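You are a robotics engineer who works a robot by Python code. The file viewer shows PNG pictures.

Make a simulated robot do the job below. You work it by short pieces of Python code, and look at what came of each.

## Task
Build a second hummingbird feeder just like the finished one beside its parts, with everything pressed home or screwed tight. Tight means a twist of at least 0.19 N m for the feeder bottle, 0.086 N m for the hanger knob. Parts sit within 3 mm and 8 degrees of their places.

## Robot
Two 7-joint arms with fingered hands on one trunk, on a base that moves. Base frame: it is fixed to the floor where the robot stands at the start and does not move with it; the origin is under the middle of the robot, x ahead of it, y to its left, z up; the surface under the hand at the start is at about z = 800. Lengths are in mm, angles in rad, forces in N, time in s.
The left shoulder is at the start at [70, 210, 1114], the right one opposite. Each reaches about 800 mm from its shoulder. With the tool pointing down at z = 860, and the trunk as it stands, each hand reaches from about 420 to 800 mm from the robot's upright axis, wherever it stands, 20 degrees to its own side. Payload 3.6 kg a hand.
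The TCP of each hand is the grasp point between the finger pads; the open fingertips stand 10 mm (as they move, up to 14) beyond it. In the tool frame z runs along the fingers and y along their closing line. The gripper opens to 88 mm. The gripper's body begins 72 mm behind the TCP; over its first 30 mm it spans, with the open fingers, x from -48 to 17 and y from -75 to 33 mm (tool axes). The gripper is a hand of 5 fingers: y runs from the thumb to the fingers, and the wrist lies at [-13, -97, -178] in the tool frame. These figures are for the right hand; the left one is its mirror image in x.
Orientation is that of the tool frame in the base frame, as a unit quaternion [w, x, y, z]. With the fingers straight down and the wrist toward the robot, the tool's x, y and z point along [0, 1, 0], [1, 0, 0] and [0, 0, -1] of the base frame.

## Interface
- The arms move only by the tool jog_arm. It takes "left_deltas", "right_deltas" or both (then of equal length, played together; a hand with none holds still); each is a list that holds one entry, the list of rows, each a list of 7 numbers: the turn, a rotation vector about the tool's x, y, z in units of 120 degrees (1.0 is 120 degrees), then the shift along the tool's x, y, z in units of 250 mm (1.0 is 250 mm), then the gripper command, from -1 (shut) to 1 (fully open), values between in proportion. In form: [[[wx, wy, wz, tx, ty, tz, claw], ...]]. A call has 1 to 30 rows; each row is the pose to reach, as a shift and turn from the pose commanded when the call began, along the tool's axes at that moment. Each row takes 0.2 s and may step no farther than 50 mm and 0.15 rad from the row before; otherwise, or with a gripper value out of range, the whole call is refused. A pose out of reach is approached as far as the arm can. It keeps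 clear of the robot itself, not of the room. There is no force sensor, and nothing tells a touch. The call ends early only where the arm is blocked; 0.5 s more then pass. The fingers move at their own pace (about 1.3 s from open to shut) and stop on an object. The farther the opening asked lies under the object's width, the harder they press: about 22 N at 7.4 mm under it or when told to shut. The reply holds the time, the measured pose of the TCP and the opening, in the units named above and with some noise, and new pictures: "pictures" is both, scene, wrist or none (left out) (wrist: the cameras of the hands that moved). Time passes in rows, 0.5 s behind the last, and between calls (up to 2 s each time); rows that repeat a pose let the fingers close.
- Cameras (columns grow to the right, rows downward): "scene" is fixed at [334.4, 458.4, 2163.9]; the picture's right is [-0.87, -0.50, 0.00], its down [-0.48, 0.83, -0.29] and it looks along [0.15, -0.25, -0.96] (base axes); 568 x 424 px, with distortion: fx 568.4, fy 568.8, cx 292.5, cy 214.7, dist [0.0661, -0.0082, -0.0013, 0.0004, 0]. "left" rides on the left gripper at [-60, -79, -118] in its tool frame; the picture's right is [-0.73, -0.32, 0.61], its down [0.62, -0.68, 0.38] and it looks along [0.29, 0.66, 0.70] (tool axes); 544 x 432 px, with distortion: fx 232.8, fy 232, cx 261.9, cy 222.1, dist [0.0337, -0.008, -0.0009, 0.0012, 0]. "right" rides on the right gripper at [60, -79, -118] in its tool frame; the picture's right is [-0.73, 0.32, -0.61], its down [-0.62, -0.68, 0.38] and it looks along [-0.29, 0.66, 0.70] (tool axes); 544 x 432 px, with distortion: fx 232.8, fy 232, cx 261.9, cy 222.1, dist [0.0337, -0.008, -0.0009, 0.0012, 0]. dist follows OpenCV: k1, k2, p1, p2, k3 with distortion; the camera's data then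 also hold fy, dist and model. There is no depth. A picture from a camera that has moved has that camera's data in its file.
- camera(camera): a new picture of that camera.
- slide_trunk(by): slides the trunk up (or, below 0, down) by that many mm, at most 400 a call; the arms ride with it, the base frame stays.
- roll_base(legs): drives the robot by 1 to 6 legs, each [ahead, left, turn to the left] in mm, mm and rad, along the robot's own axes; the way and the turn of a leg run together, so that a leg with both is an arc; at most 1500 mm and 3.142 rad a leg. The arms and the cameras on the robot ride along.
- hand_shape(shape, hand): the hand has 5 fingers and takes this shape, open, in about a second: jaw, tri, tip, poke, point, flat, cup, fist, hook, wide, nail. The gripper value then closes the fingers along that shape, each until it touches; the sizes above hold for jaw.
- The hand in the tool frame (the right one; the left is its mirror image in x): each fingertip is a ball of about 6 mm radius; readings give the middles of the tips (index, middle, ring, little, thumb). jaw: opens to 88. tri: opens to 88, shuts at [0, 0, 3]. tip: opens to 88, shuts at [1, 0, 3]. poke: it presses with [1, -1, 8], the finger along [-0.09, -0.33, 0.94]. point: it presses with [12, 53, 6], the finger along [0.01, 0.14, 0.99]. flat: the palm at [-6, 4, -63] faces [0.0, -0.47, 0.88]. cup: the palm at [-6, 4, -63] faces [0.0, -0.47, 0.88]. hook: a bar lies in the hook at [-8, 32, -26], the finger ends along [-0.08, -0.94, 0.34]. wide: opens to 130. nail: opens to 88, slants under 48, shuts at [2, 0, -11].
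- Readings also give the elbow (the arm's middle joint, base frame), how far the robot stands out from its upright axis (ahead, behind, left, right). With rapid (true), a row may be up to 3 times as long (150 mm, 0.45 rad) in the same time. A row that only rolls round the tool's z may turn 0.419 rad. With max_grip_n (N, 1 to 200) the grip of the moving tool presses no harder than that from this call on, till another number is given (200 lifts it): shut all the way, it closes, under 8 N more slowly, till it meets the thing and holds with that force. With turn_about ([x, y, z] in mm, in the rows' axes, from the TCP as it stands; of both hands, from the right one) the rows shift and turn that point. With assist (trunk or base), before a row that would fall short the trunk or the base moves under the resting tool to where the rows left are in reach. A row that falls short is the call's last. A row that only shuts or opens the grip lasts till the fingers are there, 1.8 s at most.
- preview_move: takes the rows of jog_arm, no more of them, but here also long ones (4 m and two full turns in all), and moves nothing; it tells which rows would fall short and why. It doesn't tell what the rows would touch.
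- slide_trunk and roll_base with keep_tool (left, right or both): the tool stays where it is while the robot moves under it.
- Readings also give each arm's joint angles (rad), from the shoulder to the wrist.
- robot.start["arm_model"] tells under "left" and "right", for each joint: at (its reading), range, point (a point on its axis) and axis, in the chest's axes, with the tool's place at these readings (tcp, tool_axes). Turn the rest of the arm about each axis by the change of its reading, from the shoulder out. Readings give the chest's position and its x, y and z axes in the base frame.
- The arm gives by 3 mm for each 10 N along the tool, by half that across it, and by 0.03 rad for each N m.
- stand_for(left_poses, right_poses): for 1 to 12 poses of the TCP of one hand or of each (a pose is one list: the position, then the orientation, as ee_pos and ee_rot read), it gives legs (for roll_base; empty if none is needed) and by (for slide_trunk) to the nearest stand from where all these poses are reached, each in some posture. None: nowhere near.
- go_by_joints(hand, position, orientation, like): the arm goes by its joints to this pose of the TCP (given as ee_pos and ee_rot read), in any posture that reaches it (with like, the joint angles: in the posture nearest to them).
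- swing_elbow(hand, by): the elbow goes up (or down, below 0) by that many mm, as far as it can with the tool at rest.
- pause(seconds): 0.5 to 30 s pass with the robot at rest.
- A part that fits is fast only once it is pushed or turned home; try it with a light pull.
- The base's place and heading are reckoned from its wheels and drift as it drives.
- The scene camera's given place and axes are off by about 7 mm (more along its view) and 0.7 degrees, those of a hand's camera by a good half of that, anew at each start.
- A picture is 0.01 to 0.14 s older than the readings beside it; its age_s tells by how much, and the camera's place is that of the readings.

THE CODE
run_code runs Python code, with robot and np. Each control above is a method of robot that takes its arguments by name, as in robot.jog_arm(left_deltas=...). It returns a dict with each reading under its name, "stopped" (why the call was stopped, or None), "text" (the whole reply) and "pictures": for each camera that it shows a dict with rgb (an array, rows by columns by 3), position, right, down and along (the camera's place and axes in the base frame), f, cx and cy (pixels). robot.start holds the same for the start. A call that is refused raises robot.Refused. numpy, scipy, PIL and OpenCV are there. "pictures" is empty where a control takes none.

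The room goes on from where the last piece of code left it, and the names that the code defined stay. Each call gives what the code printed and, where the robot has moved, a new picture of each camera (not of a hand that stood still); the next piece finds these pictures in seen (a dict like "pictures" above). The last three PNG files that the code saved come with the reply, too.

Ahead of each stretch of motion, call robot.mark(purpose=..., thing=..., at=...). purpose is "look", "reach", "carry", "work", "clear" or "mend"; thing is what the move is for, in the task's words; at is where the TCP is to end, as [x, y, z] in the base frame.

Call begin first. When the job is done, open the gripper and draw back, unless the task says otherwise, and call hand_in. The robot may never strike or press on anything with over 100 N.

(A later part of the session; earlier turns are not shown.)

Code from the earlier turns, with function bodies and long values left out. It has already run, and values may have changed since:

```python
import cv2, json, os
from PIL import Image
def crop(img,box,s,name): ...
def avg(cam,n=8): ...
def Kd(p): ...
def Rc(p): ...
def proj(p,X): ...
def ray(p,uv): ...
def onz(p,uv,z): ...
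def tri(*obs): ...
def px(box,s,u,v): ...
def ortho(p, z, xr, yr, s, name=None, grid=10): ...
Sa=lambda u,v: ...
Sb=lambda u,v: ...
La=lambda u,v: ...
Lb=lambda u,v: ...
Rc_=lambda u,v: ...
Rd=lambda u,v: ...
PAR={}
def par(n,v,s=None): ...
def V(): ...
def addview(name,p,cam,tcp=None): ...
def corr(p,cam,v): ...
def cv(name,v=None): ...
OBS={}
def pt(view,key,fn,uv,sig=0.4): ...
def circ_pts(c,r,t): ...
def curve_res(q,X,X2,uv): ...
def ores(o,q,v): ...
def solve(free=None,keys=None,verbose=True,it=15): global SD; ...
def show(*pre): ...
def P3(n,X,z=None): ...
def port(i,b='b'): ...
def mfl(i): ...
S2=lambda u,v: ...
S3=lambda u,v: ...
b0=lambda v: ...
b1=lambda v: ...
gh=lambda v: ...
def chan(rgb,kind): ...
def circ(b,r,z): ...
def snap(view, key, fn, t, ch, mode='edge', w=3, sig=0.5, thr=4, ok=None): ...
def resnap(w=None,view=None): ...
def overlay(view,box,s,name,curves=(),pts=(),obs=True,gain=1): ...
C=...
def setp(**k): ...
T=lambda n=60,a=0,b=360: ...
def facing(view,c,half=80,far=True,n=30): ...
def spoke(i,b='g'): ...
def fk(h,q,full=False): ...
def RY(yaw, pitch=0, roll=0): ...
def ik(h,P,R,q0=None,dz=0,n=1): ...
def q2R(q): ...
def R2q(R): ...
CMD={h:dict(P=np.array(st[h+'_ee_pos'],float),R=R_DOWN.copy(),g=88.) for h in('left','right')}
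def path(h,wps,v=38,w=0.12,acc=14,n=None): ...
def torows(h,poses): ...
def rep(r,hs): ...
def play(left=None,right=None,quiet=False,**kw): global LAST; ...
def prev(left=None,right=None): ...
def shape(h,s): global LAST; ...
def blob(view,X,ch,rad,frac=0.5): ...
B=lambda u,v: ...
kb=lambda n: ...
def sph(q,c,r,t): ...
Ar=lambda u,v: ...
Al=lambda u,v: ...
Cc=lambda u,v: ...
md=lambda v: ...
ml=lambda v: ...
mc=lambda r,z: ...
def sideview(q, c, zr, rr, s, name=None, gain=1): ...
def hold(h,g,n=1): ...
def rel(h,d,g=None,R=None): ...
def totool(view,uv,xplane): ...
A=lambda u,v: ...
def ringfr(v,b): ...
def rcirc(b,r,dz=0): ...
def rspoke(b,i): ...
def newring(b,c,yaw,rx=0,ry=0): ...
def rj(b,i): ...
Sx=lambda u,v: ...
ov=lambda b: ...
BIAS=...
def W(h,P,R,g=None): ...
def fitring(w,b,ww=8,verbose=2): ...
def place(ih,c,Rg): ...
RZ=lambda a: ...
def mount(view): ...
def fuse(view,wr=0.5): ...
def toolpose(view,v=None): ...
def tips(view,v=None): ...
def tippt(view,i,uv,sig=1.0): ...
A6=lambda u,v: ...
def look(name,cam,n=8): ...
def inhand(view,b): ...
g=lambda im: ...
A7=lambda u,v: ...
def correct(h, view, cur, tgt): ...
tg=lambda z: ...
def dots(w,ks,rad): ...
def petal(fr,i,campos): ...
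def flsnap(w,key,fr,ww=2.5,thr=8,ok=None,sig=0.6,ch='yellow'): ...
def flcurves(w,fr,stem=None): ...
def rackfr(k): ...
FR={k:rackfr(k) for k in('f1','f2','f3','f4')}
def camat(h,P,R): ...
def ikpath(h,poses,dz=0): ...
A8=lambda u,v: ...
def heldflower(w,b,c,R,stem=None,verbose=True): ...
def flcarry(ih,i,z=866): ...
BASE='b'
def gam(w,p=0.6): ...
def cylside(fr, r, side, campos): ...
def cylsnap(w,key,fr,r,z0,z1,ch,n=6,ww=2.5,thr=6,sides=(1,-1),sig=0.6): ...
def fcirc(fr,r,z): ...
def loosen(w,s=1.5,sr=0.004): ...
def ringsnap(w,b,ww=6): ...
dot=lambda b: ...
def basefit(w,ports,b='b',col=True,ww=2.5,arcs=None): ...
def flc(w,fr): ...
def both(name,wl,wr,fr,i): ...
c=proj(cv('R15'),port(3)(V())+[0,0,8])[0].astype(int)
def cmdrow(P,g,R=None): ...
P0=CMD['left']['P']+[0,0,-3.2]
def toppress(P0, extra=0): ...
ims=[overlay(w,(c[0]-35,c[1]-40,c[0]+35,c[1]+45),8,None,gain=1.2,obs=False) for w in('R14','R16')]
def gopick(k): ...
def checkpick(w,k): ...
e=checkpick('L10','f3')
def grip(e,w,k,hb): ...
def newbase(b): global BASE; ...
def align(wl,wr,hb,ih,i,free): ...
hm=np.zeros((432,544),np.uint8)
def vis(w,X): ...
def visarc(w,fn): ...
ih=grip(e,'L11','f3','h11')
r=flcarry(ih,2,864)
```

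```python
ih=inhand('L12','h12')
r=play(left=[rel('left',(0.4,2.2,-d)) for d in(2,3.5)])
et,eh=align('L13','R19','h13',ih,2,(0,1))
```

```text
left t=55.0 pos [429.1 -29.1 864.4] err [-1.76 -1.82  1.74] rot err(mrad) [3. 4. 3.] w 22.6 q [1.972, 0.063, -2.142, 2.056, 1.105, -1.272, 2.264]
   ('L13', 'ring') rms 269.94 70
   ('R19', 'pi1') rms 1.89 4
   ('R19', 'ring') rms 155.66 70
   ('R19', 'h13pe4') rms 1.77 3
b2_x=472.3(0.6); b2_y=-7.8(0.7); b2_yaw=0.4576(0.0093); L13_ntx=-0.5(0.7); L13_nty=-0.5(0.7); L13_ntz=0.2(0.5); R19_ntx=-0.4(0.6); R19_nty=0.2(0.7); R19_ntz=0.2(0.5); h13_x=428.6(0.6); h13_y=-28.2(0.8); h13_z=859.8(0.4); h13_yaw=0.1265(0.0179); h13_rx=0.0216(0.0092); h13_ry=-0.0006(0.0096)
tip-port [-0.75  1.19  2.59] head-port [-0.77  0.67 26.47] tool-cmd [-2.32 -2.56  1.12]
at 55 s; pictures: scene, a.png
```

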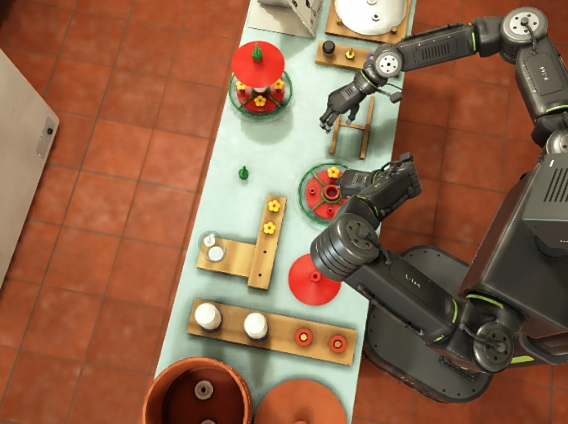

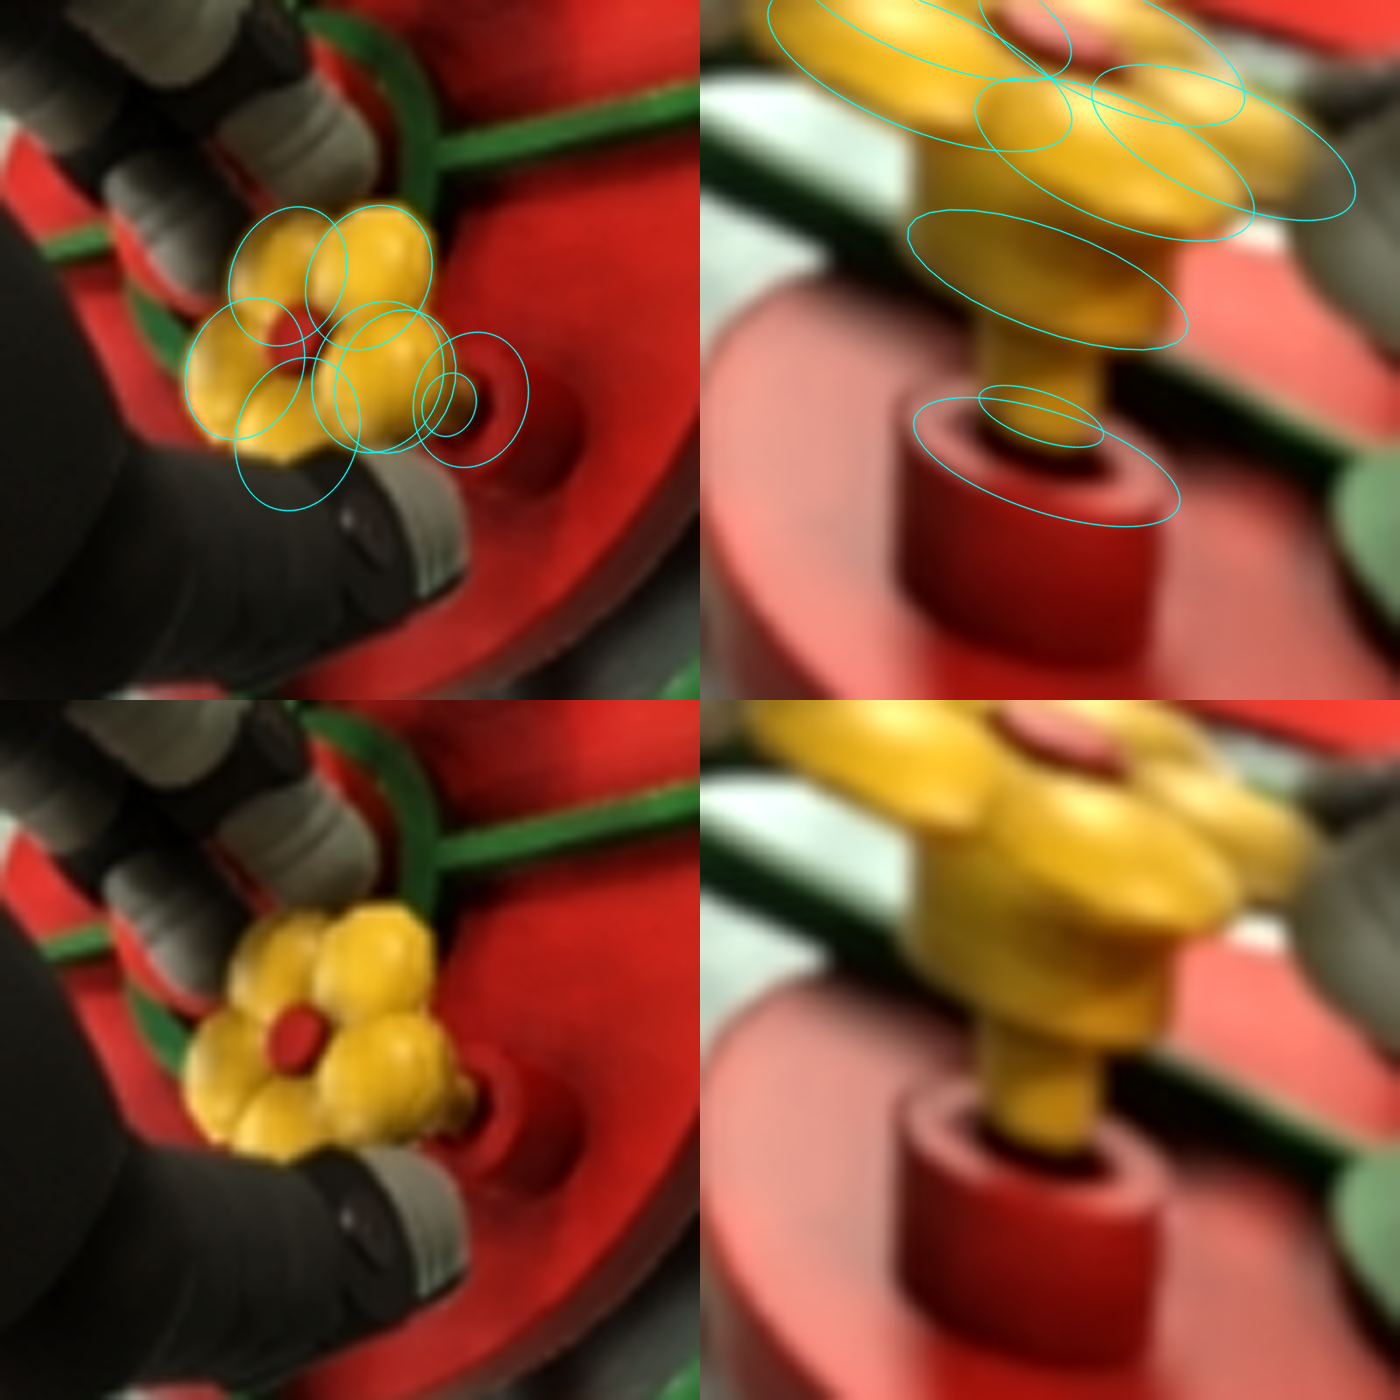

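```python
def align(wl,wr,hb,ih,i,free,take=True):
    if take: look(wl,'left'); look(wr,'right')
    for k in [k for k in OBS if k[0] in(wl,wr)]: OBS.pop(k)
    for n in PAR:
        if n.startswith((wl+'_',wr+'_')): PAR[n][0]=0
    loosen(wl); loosen(wr,0.8,0.003); P,R=toolpose(wl)
    fr=heldflower(wl,hb,P+R@ih[0],R@ih[1],verbose=False); g_=hb+'g'; c,Rg=ringfr(V(),'g9'); newring(g_,c,V()['g9_yaw']); 
    for n,s in(('rx',.005),('ry',.005),('z',.2),('yaw',1e-4),('x',2),('y',2)): PAR[g_+'_'+n][2]=s
    PAR[hb+'_yaw'][2]=0.1
    pc=port(i,BASE)(V()); fl=lambda n:n.startswith((wl+'_',wr+'_',hb+'_',g_+'_',BASE+'_')); ks=lambda k:k[0] in(wl,wr)
    for it in range(4):
        basefit(wl,[j for j in free if j!=i and vis(wl,port(j,BASE)(V()))],BASE,col=False,arcs=visarc(wl,circ(BASE,'d_rimR','d_rimz')),ww=3.5 if it==0 else 2.5)
        snap(wl,'ring',rcirc(g_,'d_ringR'),T(100),'green','ridge',7,thr=2,sig=0.8)
        basefit(wr,[j for j in free if j in(2,3)],BASE,col=T(20,60,200),arcs=T(24,0,160),ww=2.5); ringsnap(wr,g_,7)
        pt(wr,hb+'dot',dot(hb),blob(wr,dot(hb)(V()),'red',3.5),0.8)
        if it:
            pf=lambda v:(port(i,BASE)(v),np.eye(3))
            cylsnap(wr,'portside',pf,'d_pRo',-9,-2,'nR',5,2.5,thr=5)
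            snap(wl,'po',circ(port(i,BASE),'d_pRo','d_portz'),facing(wl,pc,50,False,8),'R','edge',2.5,thr=3)
            snap(wl,'pi',circ(port(i,BASE),'d_pRi','d_portz'),facing(wl,pc,50,False,6),'nR','edge',2,thr=3)
            snap(wr,'pi',circ(port(i,BASE),'d_pRi','d_portz'),facing(wr,pc,70,False,8),'nR','edge',2,thr=3)
            flsnap(wl,hb,fr,2); flsnap(wr,hb,fr,2,sig=0.9)
            snap(wr,hb+'tip',fcirc(fr,'d_stemR','d_tip'),facing(wr,pc,70,False,8),'G','edge',2.5); snap(wl,hb+'tip',fcirc(fr,'d_stemR','d_tip'),facing(wl,pc,60,False,7),'G','edge',2.5)
        solve(free=fl,keys=ks,verbose=2.4 if it==3 else False)
    show(BASE+'_',hb+'_',wl+'_nt',wr+'_nt'); c,R=fr(V()); tip=c+R[:,2]*V()['d_tip']; pc=port(i,BASE)(V())
    print('tip-port',tip-pc,'head-port',c-pc,'tool-cmd',toolpose(wl)[0]-CMD['left']['P'])
    both('a.png',wl,wr,fr,i); return tip-pc,c-pc
setp(b2_x=472.2,b2_y=-7.4,b2_yaw=0.445)
et,eh=align('L13','R19','h13',ih,2,(0,1),False)
```

```text
b2_x=472.3(0.6); b2_y=-8.0(0.6); b2_yaw=0.4324(0.0068); L13_ntx=-0.2(0.6); L13_nty=-0.6(0.6); L13_ntz=-0.0(0.3); R19_ntx=-0.1(0.6); R19_nty=0.5(0.6); R19_ntz=0.1(0.4); h13_x=428.8(0.6); h13_y=-28.4(0.6); h13_z=859.8(0.2); h13_yaw=0.1153(0.0169); h13_rx=0.0195(0.0088); h13_ry=-0.0074(0.0091)
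tip-port [0.09 0.06 2.53] head-port [-0.09 -0.4  26.41] tool-cmd [-2.06 -2.66  0.89]
at 55 s; pictures: a.png
```

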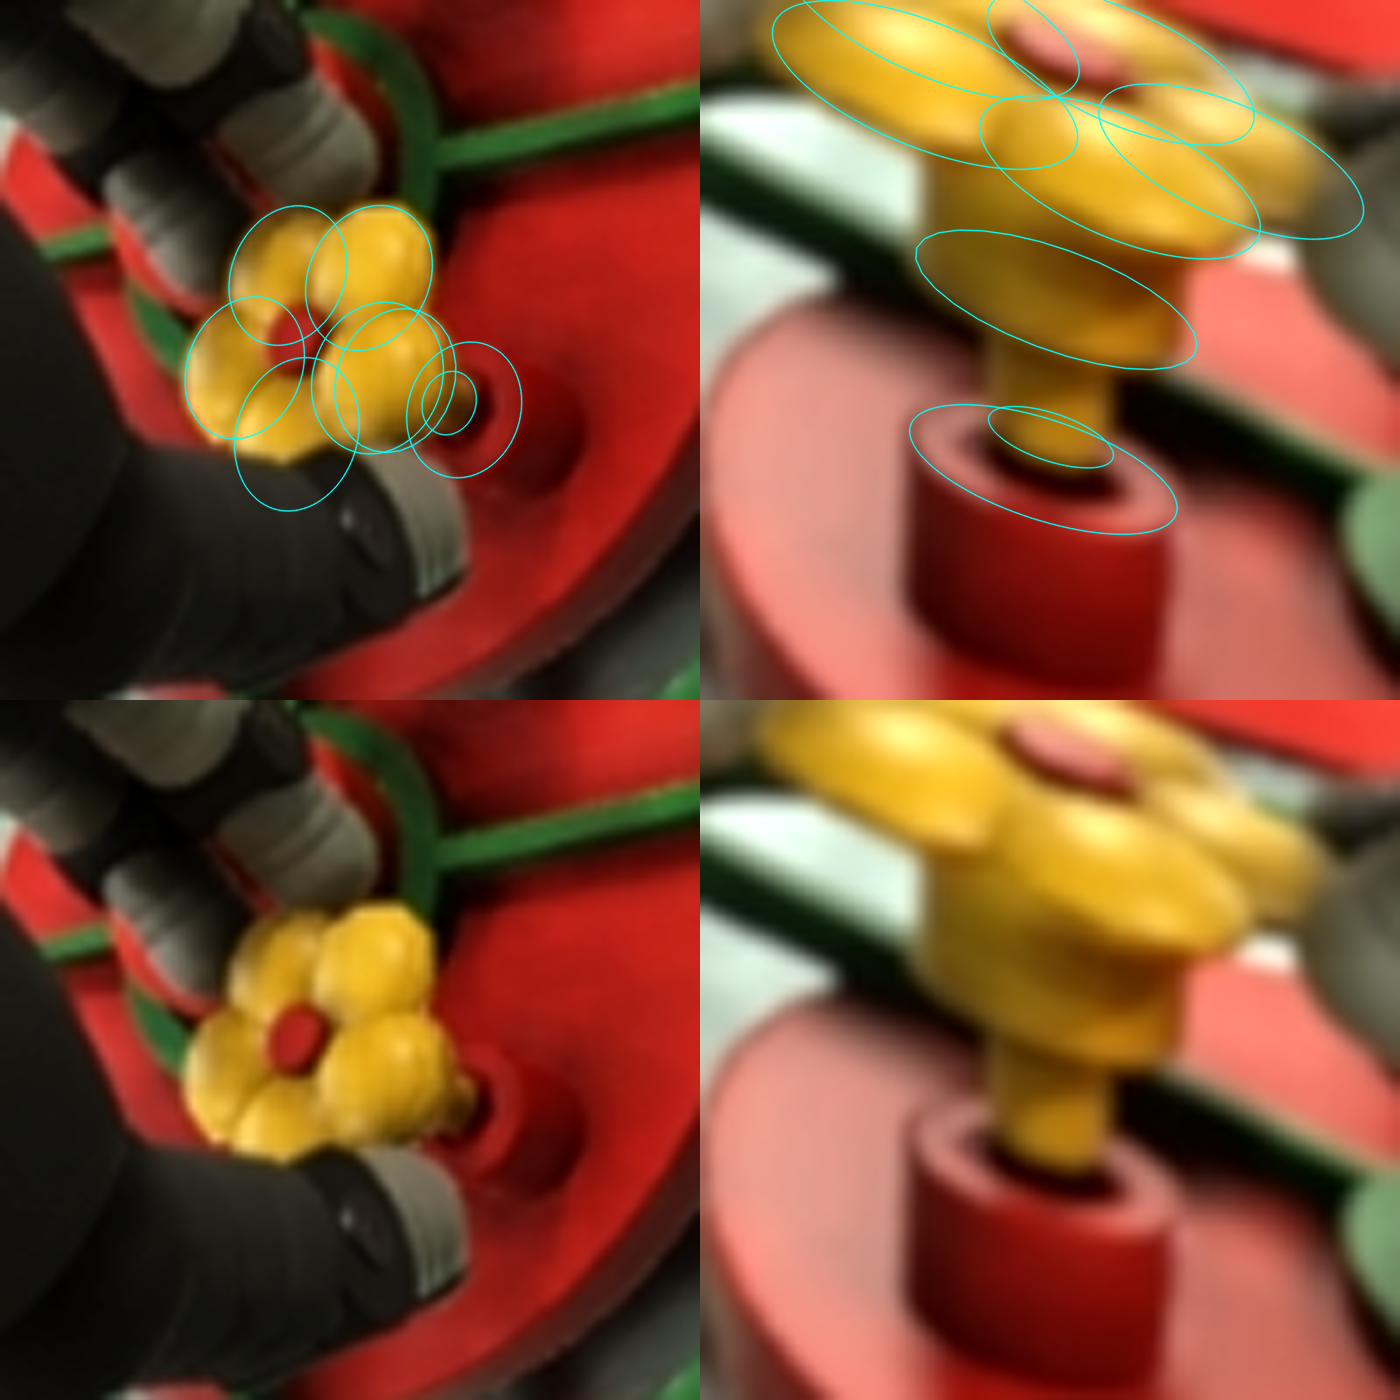

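```python
def insert(et,eh,wl,hb,ih,i):
    pc=port(i,BASE)(V()); robot.mark(purpose='work',thing='flower: press home',at=[pc[0],pc[1],849])
    D=eh[2]-13.3; n=int(np.ceil(D/3)); rows=[]
    for k in range(1,n+1):
        u=k/n; xy=-et[:2] if u<0.5 else -(et[:2]+eh[:2])/2
        rows.append(rel('left',(xy[0],xy[1],-D*u)))
    r=play(left=rows); look(wl,'left'); P,R=toolpose(wl); heldflower(wl,hb,P+R@ih[0],R@ih[1]); c,Rf=ringfr(V(),hb)
    assert c[2]<849.5 and Rf[2,2]>0.995 and np.linalg.norm(c[:2]-pc[:2])<3
    P0=CMD['left']['P']; up=lambda z,g: cmdrow((P0[0],P0[1],z),g); z0=P0[2]
    r=play(left=[up(z0,33),up(z0+1,33),up(855,33),up(861,33),up(863.5,33),up(863.5,2),up(859.5,2),up(856.5,2),up(854.5,2),up(853.3,2)],max_grip_n=8)
def rview(w,i,name='a.png'):
    c=np.maximum(proj(cv(w),port(i,BASE)(V())+[0,0,8])[0].astype(int),40); return overlay(w,(c[0]-40,c[1]-40,c[0]+40,c[1]+40),9,name,gain=1.2,obs=False)
ih=inhand('L13','h13'); insert(et,eh,'L14','h14',ih,2)
look('R20','right'); _=rview('R20',2)
```

```text
left t=56.3 pos [429.  -27.8 850.4] err [-1.86 -0.69  0.85] rot err(mrad) [3. 4. 3.] w 22.5 q [1.941, 0.052, -2.159, 2.047, 1.072, -1.272, 2.281]
44 centre [428.69 -26.87 847.52] normal [0.021, -0.031, 0.999] yaw 8.7 in tool [1.48 0.1  2.92] [-0.03, 0.014, -0.999]
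tips [[16.1, -9.2, 0.5], [15.9, 5.4, -0.7], [-19.7, -1.5, -0.8]]
left t=60.9 pos [430.2 -28.4 858.9] err [-0.66 -1.29  5.6 ] rot err(mrad) [-0.  1.  3.] w 2.4 q [1.962, 0.059, -2.154, 2.051, 1.089, -1.265, 2.272]
at 61 s; pictures: scene, left, a.png
```

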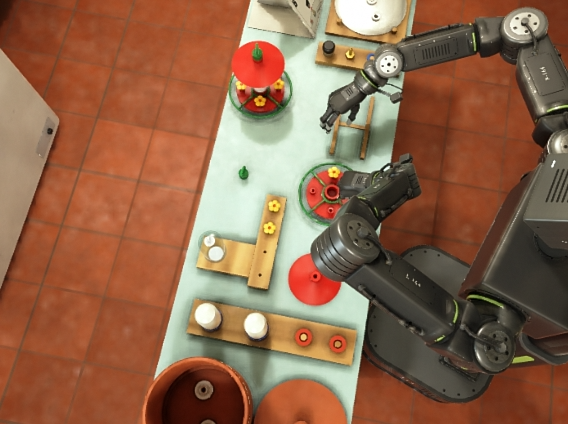

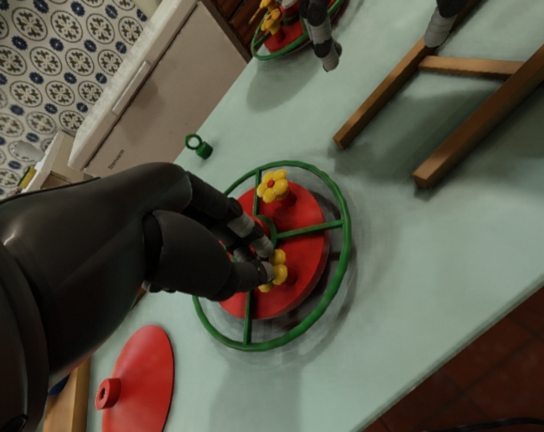

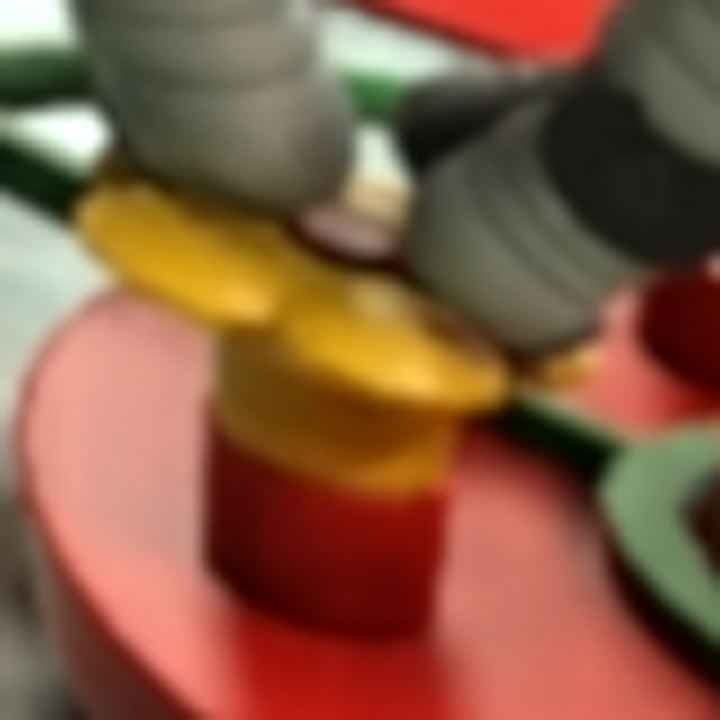

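```python
r=gopick('f2'); e=checkpick('L15','f2'); assert np.abs(e-[0,0,2.7]).max()<3
ih=grip(e,'L16','f2','h16'); newbase('b3')
BIAS['left'][0]=np.array([-1.6,-1.9,0.4]); r=flcarry(ih,0,862.5); BIAS['left'][0]=np.array([-1.4,-0.7,0.3])
et,eh=align('L17','R21','h17',ih,0,(0,1))
```

```text
left t=64.3 pos [559.5 150.5 832.2] err [-0.89 -0.72 -0.38] rot err(mrad) [3. 1. 2.] w 40.8 q [1.801, 0.665, -2.183, 1.862, 0.862, -0.93, 1.567]
tips [[26.3, -7.6, -1.1], [27.9, 7.1, -1.3], [-25.4, -0.5, -0.1]] tcp-flower [ 0.59 -0.07  1.78]
left t=65.9 pos [559.9 149.  833.1] err [ 0.1  -2.29 -0.39] rot err(mrad) [3. 1. 2.] w 23.7 q [1.803, 0.665, -2.182, 1.866, 0.866, -0.932, 1.566]
43 centre [558.87 149.47 830.03] normal [0.023, -0.032, 0.999] yaw 5.6 in tool [-0.16 -0.44  3.27] [-0.028, 0.023, -0.999]
tips [[16.5, -8.3, 0.4], [16.5, 5.4, 0.8], [-20.1, 1.9, 0.1]]
gap 36.75
left t=69.2 pos [515.8  12.  865.7] err [-1.94 -2.19  0.33] rot err(mrad) [-1. -3. -4.] w 23.5 q [1.834, 0.284, -2.079, 1.874, 1.0, -1.213, 1.906]
   ('R21', 'h17pe1') rms 1.38 4
   ('L17', 'h17pe2') rms 1.47 3
b3_x=471.7(0.6); b3_y=-7.3(0.6); b3_yaw=0.4340(0.0047); L17_ntx=-0.4(0.6); L17_nty=-0.4(0.6); L17_ntz=-0.4(0.3); R21_ntx=0.5(0.6); R21_nty=-0.4(0.6); R21_ntz=-0.1(0.5); h17_x=515.7(0.6); h17_y=12.2(0.7); h17_z=861.3(0.3); h17_yaw=0.1731(0.0179); h17_rx=-0.0009(0.0103); h17_ry=-0.0168(0.0117)
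tip-port [ 1.06 -0.58  4.11] head-port [ 0.66 -0.56 27.99] tool-cmd [-2.22 -2.16  0.1 ]
at 69 s; pictures: scene, left, a.png
```

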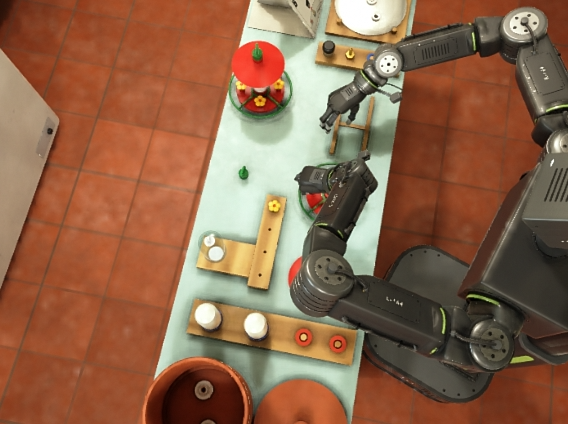

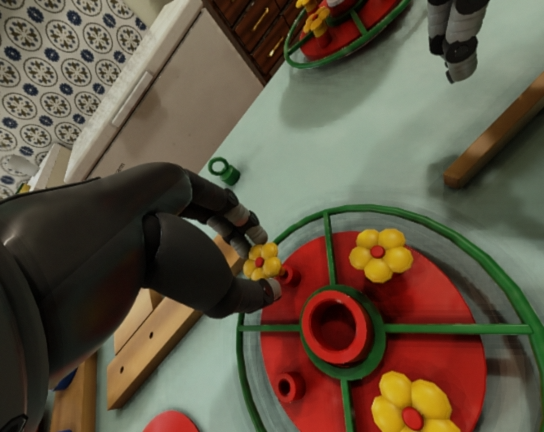

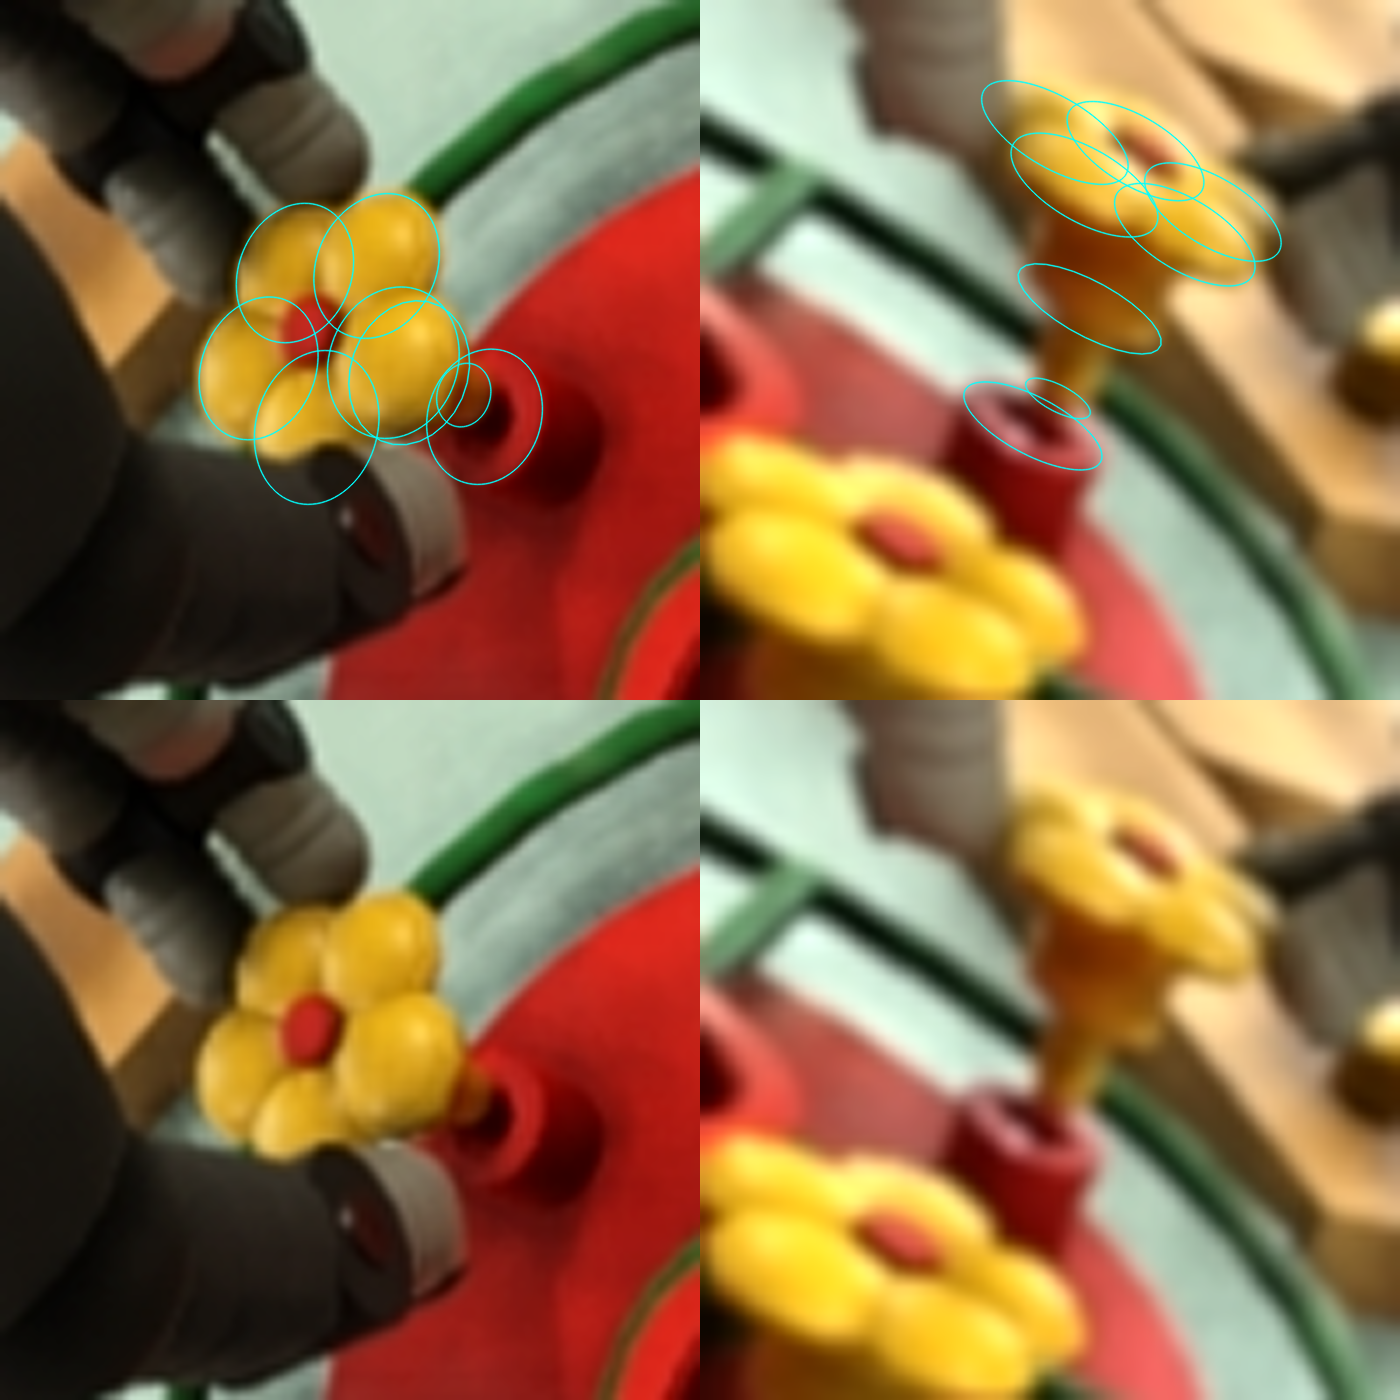

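```python
ih=inhand('L17','h17'); o=np.array([0,0.45,0]); insert(et+o,eh+o,'L18','h18',ih,0)
look('R22','right'); _=rview('R22',0)
```

```text
left t=70.5 pos [515.3  13.2 851.4] err [-1.58 -1.11  0.71] rot err(mrad) [-1. -3. -4.] w 23.4 q [1.815, 0.271, -2.105, 1.864, 0.97, -1.197, 1.932]
44 centre [516.52  13.01 847.03] normal [0.026, -0.058, 0.998] yaw 12.0 in tool [0.52 0.93 4.28] [-0.061, 0.023, -0.998]
tips [[15.2, -10.0, 1.6], [16.1, 6.3, 1.5], [-21.5, 1.7, 1.1]]
left t=74.9 pos [514.9  12.8 859.2] err [-1.98 -1.51  5.9 ] rot err(mrad) [-4. -6. -4.] w 1.9 q [1.822, 0.279, -2.091, 1.866, 0.983, -1.203, 1.916]
at 75 s; pictures: scene, left, a.png
```

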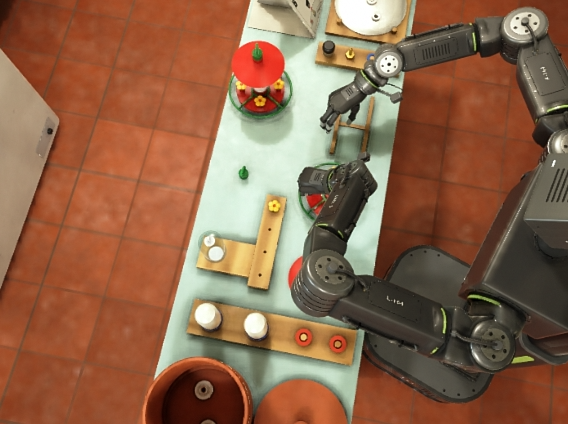

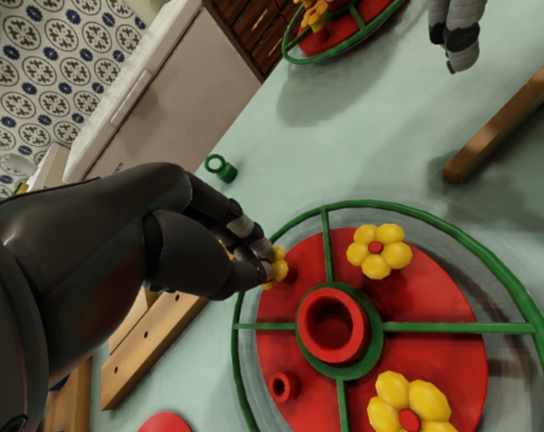

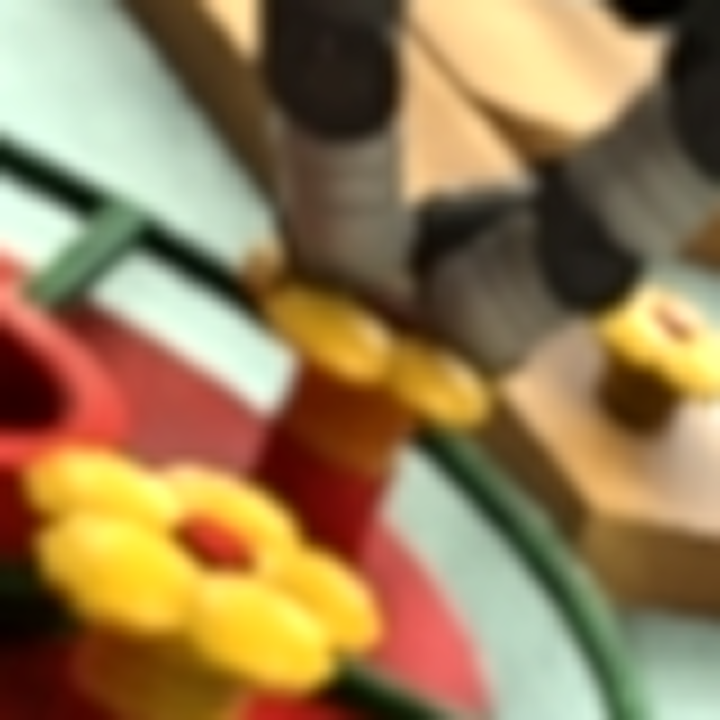

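```python
r=gopick('f1'); e=checkpick('L19','f1'); assert np.abs(e-[0,0,2.7]).max()<3
ih=grip(e+[0,0,0.5],'L20','f1','h20'); newbase('b4')
P,R=toolpose('L20'); ih=(ih[0],R.T@RZ(V()['h20_yaw']))
BIAS['left'][0]=np.array([-1.8,-1.9,0.4]); r=flcarry(ih,1,862.5); BIAS['left'][0]=np.array([-1.4,-0.7,0.3])
et,eh=align('L21','R23','h21',ih,1,(1,))
```

```text
left t=76.8 pos [577.8  95.1 832.4] err [-1.6  -1.25 -0.48] rot err(mrad) [-0.  4.  2.] w 40.7 q [1.787, 0.471, -2.173, 1.731, 0.934, -0.942, 1.634]
tips [[26.4, -7.9, -0.3], [27.6, 7.6, -0.7], [-27.0, -0.6, 0.9]] tcp-flower [0.36 0.09 2.62]
left t=79.0 pos [577.9  95.3 831.9] err [-1.14 -0.95 -0.55] rot err(mrad) [-1.  2.  2.] w 25.4 q [1.785, 0.471, -2.173, 1.733, 0.929, -0.944, 1.637]
44 centre [577.41  93.99 830.7 ] normal [0.025, -0.03, 0.999] yaw 4.8 in tool [-0.33 -0.44  1.67] [-0.031, 0.024, -0.999]
tips [[17.1, -8.3, -0.8], [18.3, 5.9, -1.0], [-19.1, 0.8, -0.9]]
gap 36.85
left t=81.5 pos [452.6  36.5 864.4] err [-1.16 -1.81  0.63] rot err(mrad) [ 1.  1. -3.] w 25.4 q [1.929, 0.351, -2.162, 2.157, 0.939, -1.234, 2.068]
   ('R23', 'h21pe2') rms 1.22 9
b4_x=471.8(0.6); b4_y=-7.6(0.6); b4_yaw=0.4302(0.0061); L21_ntx=0.2(0.6); L21_nty=-0.0(0.6); L21_ntz=0.1(0.3); R23_ntx=-0.2(0.6); R23_nty=0.1(0.6); R23_ntz=-0.0(0.5); h21_x=452.7(0.6); h21_y=36.0(0.6); h21_z=862.9(0.2); h21_yaw=0.1340(0.0160); h21_rx=0.0400(0.0094); h21_ry=0.0086(0.0100)
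tip-port [0.62 1.09 5.71] head-port [ 0.82  0.13 29.57] tool-cmd [-0.74 -1.65  0.83]
at 81 s; pictures: scene, left, a.png
```

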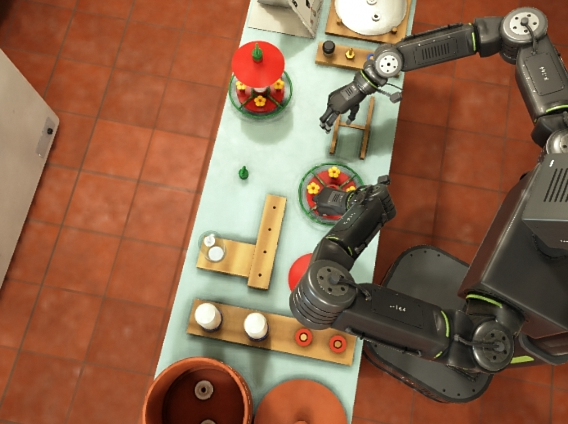

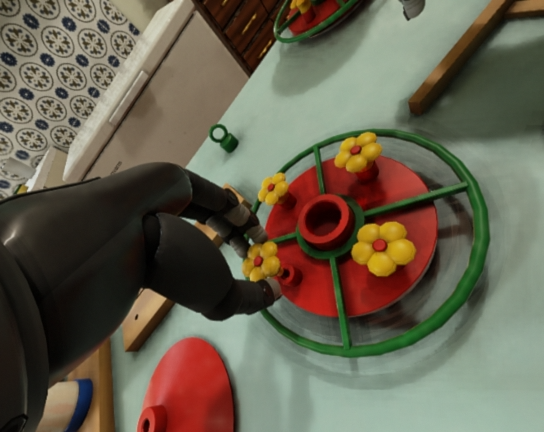

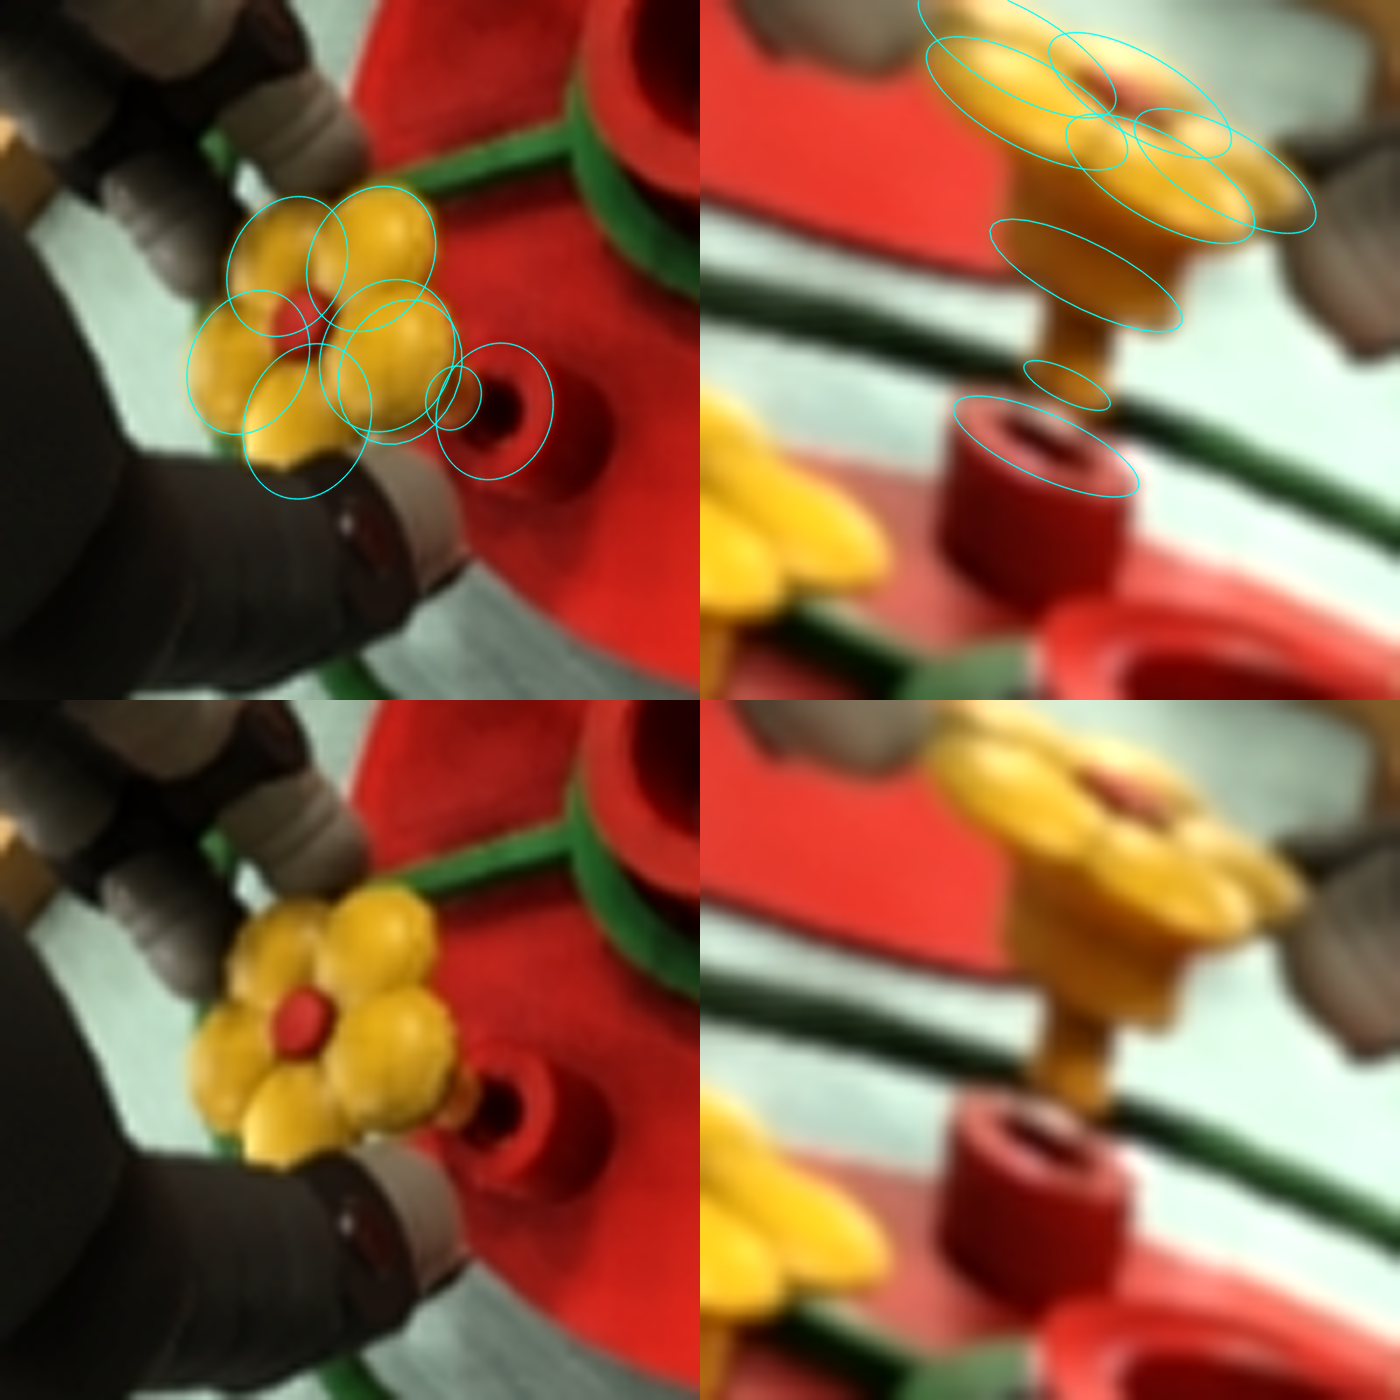

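```python
ih=inhand('L21','h21'); o=np.array([0,0.3,0]); insert(et+o,eh+o,'L22','h22',ih,1)
look('R24','right'); _=rview('R24',1); look('L23','left')
v=V()
a=sideview(cv('L2'),(v['bo_x'],v['bo_y']),(800,985),45,6,None,1.3); b=sideview(cv('L10'),(v['bo_x'],v['bo_y']),(800,985),45,6,None,1.3)
Image.fromarray(np.hstack([a,b])).save('b.png')
```

```text
left t=83.0 pos [451.7  36.4 848.9] err [-1.35 -1.01  1.4 ] rot err(mrad) [ 0.  3. -3.] w 25.4 q [1.888, 0.337, -2.176, 2.143, 0.897, -1.237, 2.091]
45 centre [451.94  36.54 847.6 ] normal [0.024, -0.017, 1.0] yaw 8.1 in tool [-0.15  0.12  1.31] [-0.018, 0.021, -1.0]
tips [[16.3, -8.8, -1.3], [16.3, 5.8, -0.4], [-19.7, 1.1, -1.2]]
left t=87.9 pos [452.   37.  857.2] err [-1.05 -0.41  3.9 ] rot err(mrad) [-4. -1. -3.] w 1.4 q [1.911, 0.342, -2.171, 2.15, 0.918, -1.23, 2.082]
at 88 s; pictures: scene, left, a.png, b.png
```

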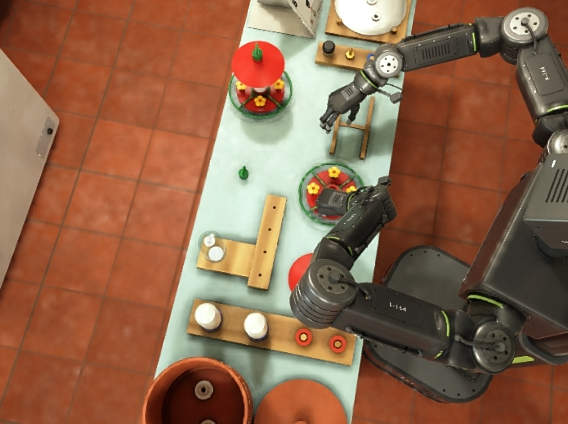

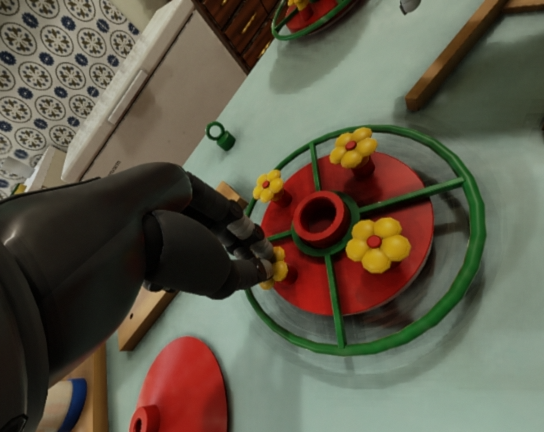

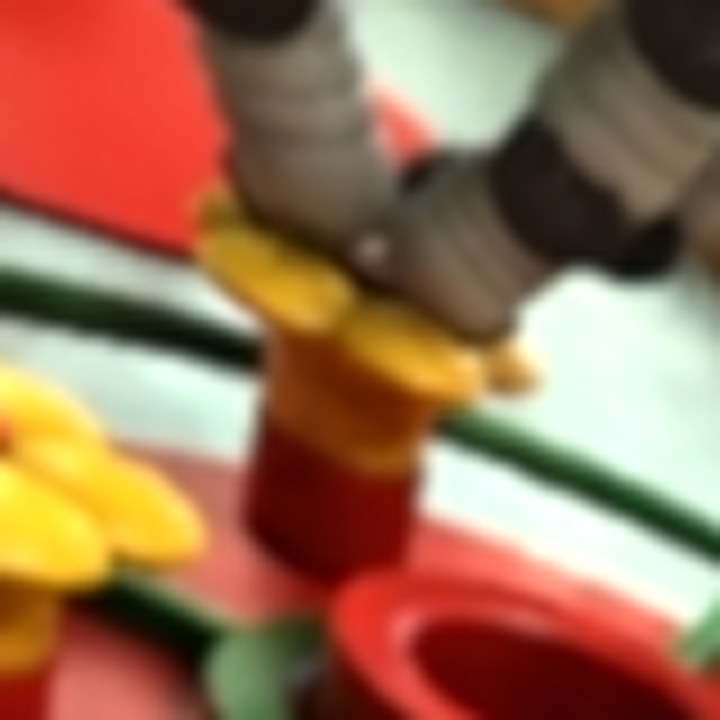

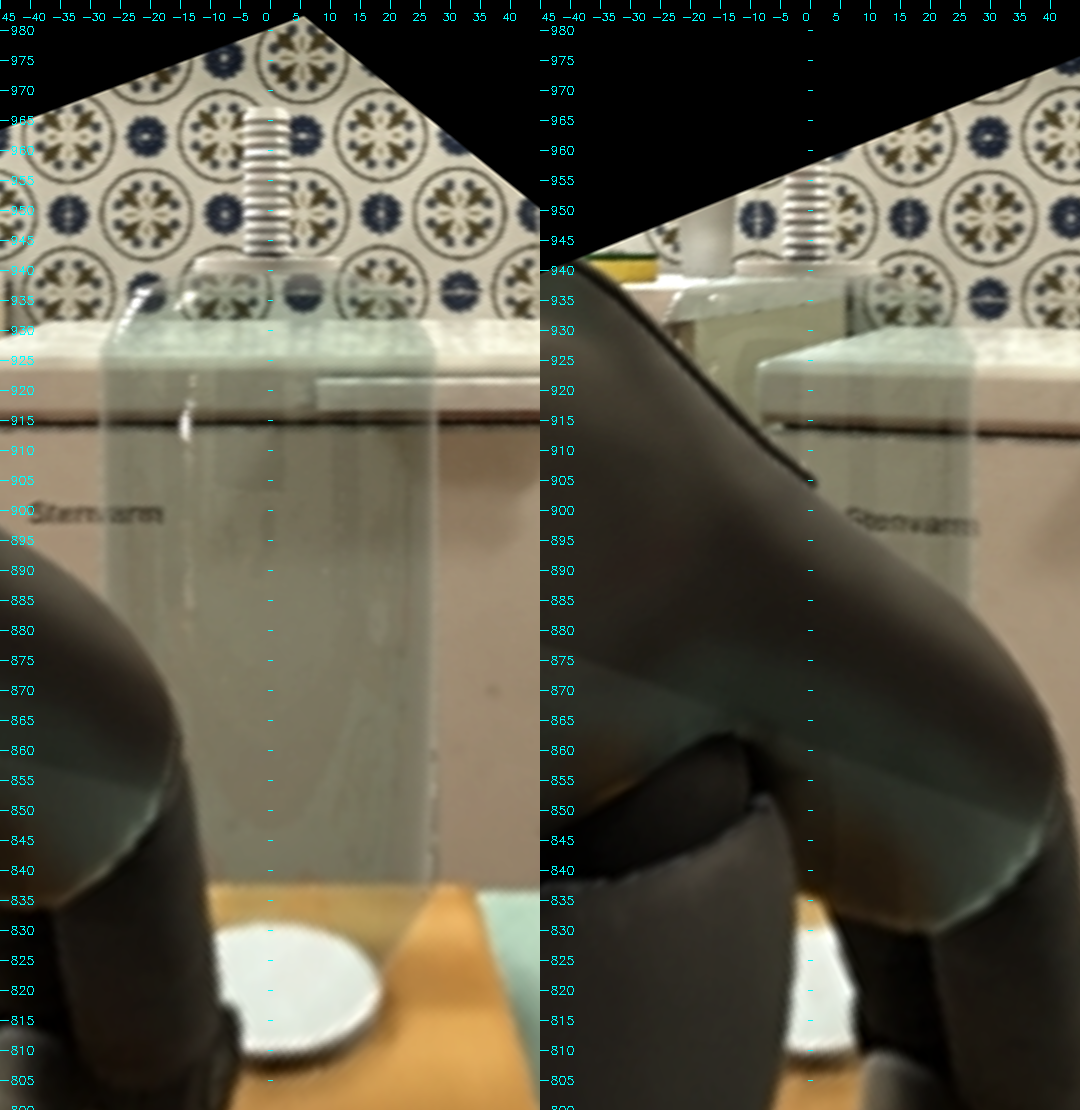

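```python
par('d_discR',18);par('d_botR',27.3);par('d_topR',12)
setp(bo_z0=820.5,bo_z1=941.5)
bof=lambda v:(np.array([v['bo_x'],v['bo_y'],0.]),np.eye(3))
def discsnap(w,fn,t,ww=3,thr=10): return snap(w,'disc',fn,t,'B','edge',ww,0.5,thr)
disc=circ('bo','d_discR','bo_z0')
OBS.pop(('L0','bo0')); OBS.pop(('S0','bo0'))
for w in('L0','L1','L2'): pass
L2s=lambda u,z: proj(cv('L2'),sv_pt(cv('L2'),(V()['bo_x'],V()['bo_y']),u,z))[0]
def sv_pt(q,c,u,z):
    d=np.array(c[:2])-q['position'][:2]; d/=np.linalg.norm(d); return np.array([c[0]+u*d[1],c[1]-u*d[0],z])
pt('L2','bo1',b1,L2s(-0.6,941.7),.7)
for it in range(2):
    print(discsnap('L0',disc,facing('L0',(639,268),95)),discsnap('L1',disc,facing('L1',(639,268),95)),discsnap('L2',disc,facing('L2',(639,268),95)),discsnap('S0',disc,facing('S0',(639,268),95),2),discsnap('R9',disc,T(30)),
      cylsnap('L2','bot',bof,'d_botR',885,912,'nR',8,3,thr=2),cylsnap('L10','bot',bof,'d_botR',888,910,'nR',8,3,thr=2,sides=(1,)),cylsnap('L1','bot',bof,'d_botR',885,925,'nR',8,3,thr=1.5,sides=(1,)))
    solve(free=lambda n:n.startswith(('bo_','d_discR','d_botR')),keys=lambda k:k[1][:3] in('dis','bot','bo1'),verbose=1)
show('bo_','d_discR','d_botR')
# placed flowers
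newbase('b5'); loosen('L23',1.0); loosen('R24',0.8)
PF={}
for i in range(4):
    par('pf%d_yaw'%i,0.14); par('pf%d_z'%i,847.4); PF[i]=(lambda v,i=i:(port(i,BASE)(v)*[1,1,0]+[0,0,v['pf%d_z'%i]],RZ(v['pf%d_yaw'%i])))
newring('g23',ringfr(V(),'h21g')[0],V()['g9_yaw'])
for n,s in(('rx',.01),('ry',.01),('z',1),('yaw',.05),('x',2),('y',2)): PAR['g23_'+n][2]=s
for it in range(3):
    for w in('L23','R24'):
        basefit(w,[],BASE,col=T(30) if w=='L23' else T(20,60,200),arcs=visarc(w,circ(BASE,'d_rimR','d_rimz')) if w=='L23' else T(24,0,160)); ringsnap(w,'g23',7)
        for i in(0,2,3):
            pt(w,'pfd%d'%i,lambda v,i=i:PF[i](v)[0]+[0,0,v['d_dot']],blob(w,PF[i](V())[0]+[0,0,2.9],'red',7 if w=='L23' else 3.5),0.6)
            if it: flsnap(w,'pf%d'%i,PF[i],2.5)
    for i in(0,2,3): snap('L23','sp%d'%i,rspoke('g23',i),np.linspace(34,72,10),'green','ridge',6,thr=2)
    solve(free=lambda n:n.startswith(('pf','g23_','b5_','L23_','R24_')),keys=lambda k:k[0] in('L23','R24'),verbose=2.5 if it==2 else False)
show('pf','g23','b5'); v=V(); print('flower yaw - wanted',[round(np.degrees(v['pf%d_yaw'%i]-v['b5_yaw'])+18,1) for i in(0,2,3)],'spokes',np.degrees(v['g23_yaw']-v['b5_yaw']),'model petal z',v['d_flz']-v['d_dot'])
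pv=[W('left',(472,-8,938),RY(y)) for y in(60,20,-20,-60,-100,-120)]; prev(left=[(P,R,70) for P,R,_ in pv])
```

```text
30 19 22 30 10 [8, 7] [8] [8]
   ('L10', 'bots1') rms 0.70 8
30 19 22 30 9 [8, 7] [8] [8]
   ('L10', 'bots1') rms 0.67 8
bo_x=639.5(0.3); bo_y=269.4(0.1); bo_z0=821.7(0.2); bo_z1=941.8(0.3); d_discR=17.8(0.1); d_botR=26.7(0.1)
   ('R24', 'ring') rms 1.37 75
   ('R24', 'pfd2') rms 1.56 [-1.94 -1.04]
b5_x=471.4(0.5); b5_y=-7.7(0.5); b5_yaw=0.4284(0.0028); pf0_yaw=0.1958(0.0161); pf0_z=847.5(0.2); pf1_yaw=0.1400(0.0000); pf1_z=847.4(0.0000); pf2_yaw=0.0847(0.0071); pf2_z=847.9(0.2); pf3_yaw=0.0596(0.0110); pf3_z=847.7(0.2); g23_x=471.1(0.5); g23_y=-6.8(0.5); g23_z=824.8(0.2); g23_yaw=-0.3455(0.0031); g23_rx=0.0002(0.0026); g23_ry=0.0023(0.0026)
flower yaw - wanted [np.float64(4.7), np.float64(-1.7), np.float64(-3.1)] spokes -44.345291907697884 model petal z 847.2794247357994
every row is in reach
left fingertips at the last pose, as now bent (base frame): [[463.0, -10.0, 935.0], [475.0, -17.0, 935.0], [493.0, -14.0, 985.0], [502.0, -18.0, 990.0], [474.0, -3.0, 936.0]]
at 88 s; pictures: scene
```

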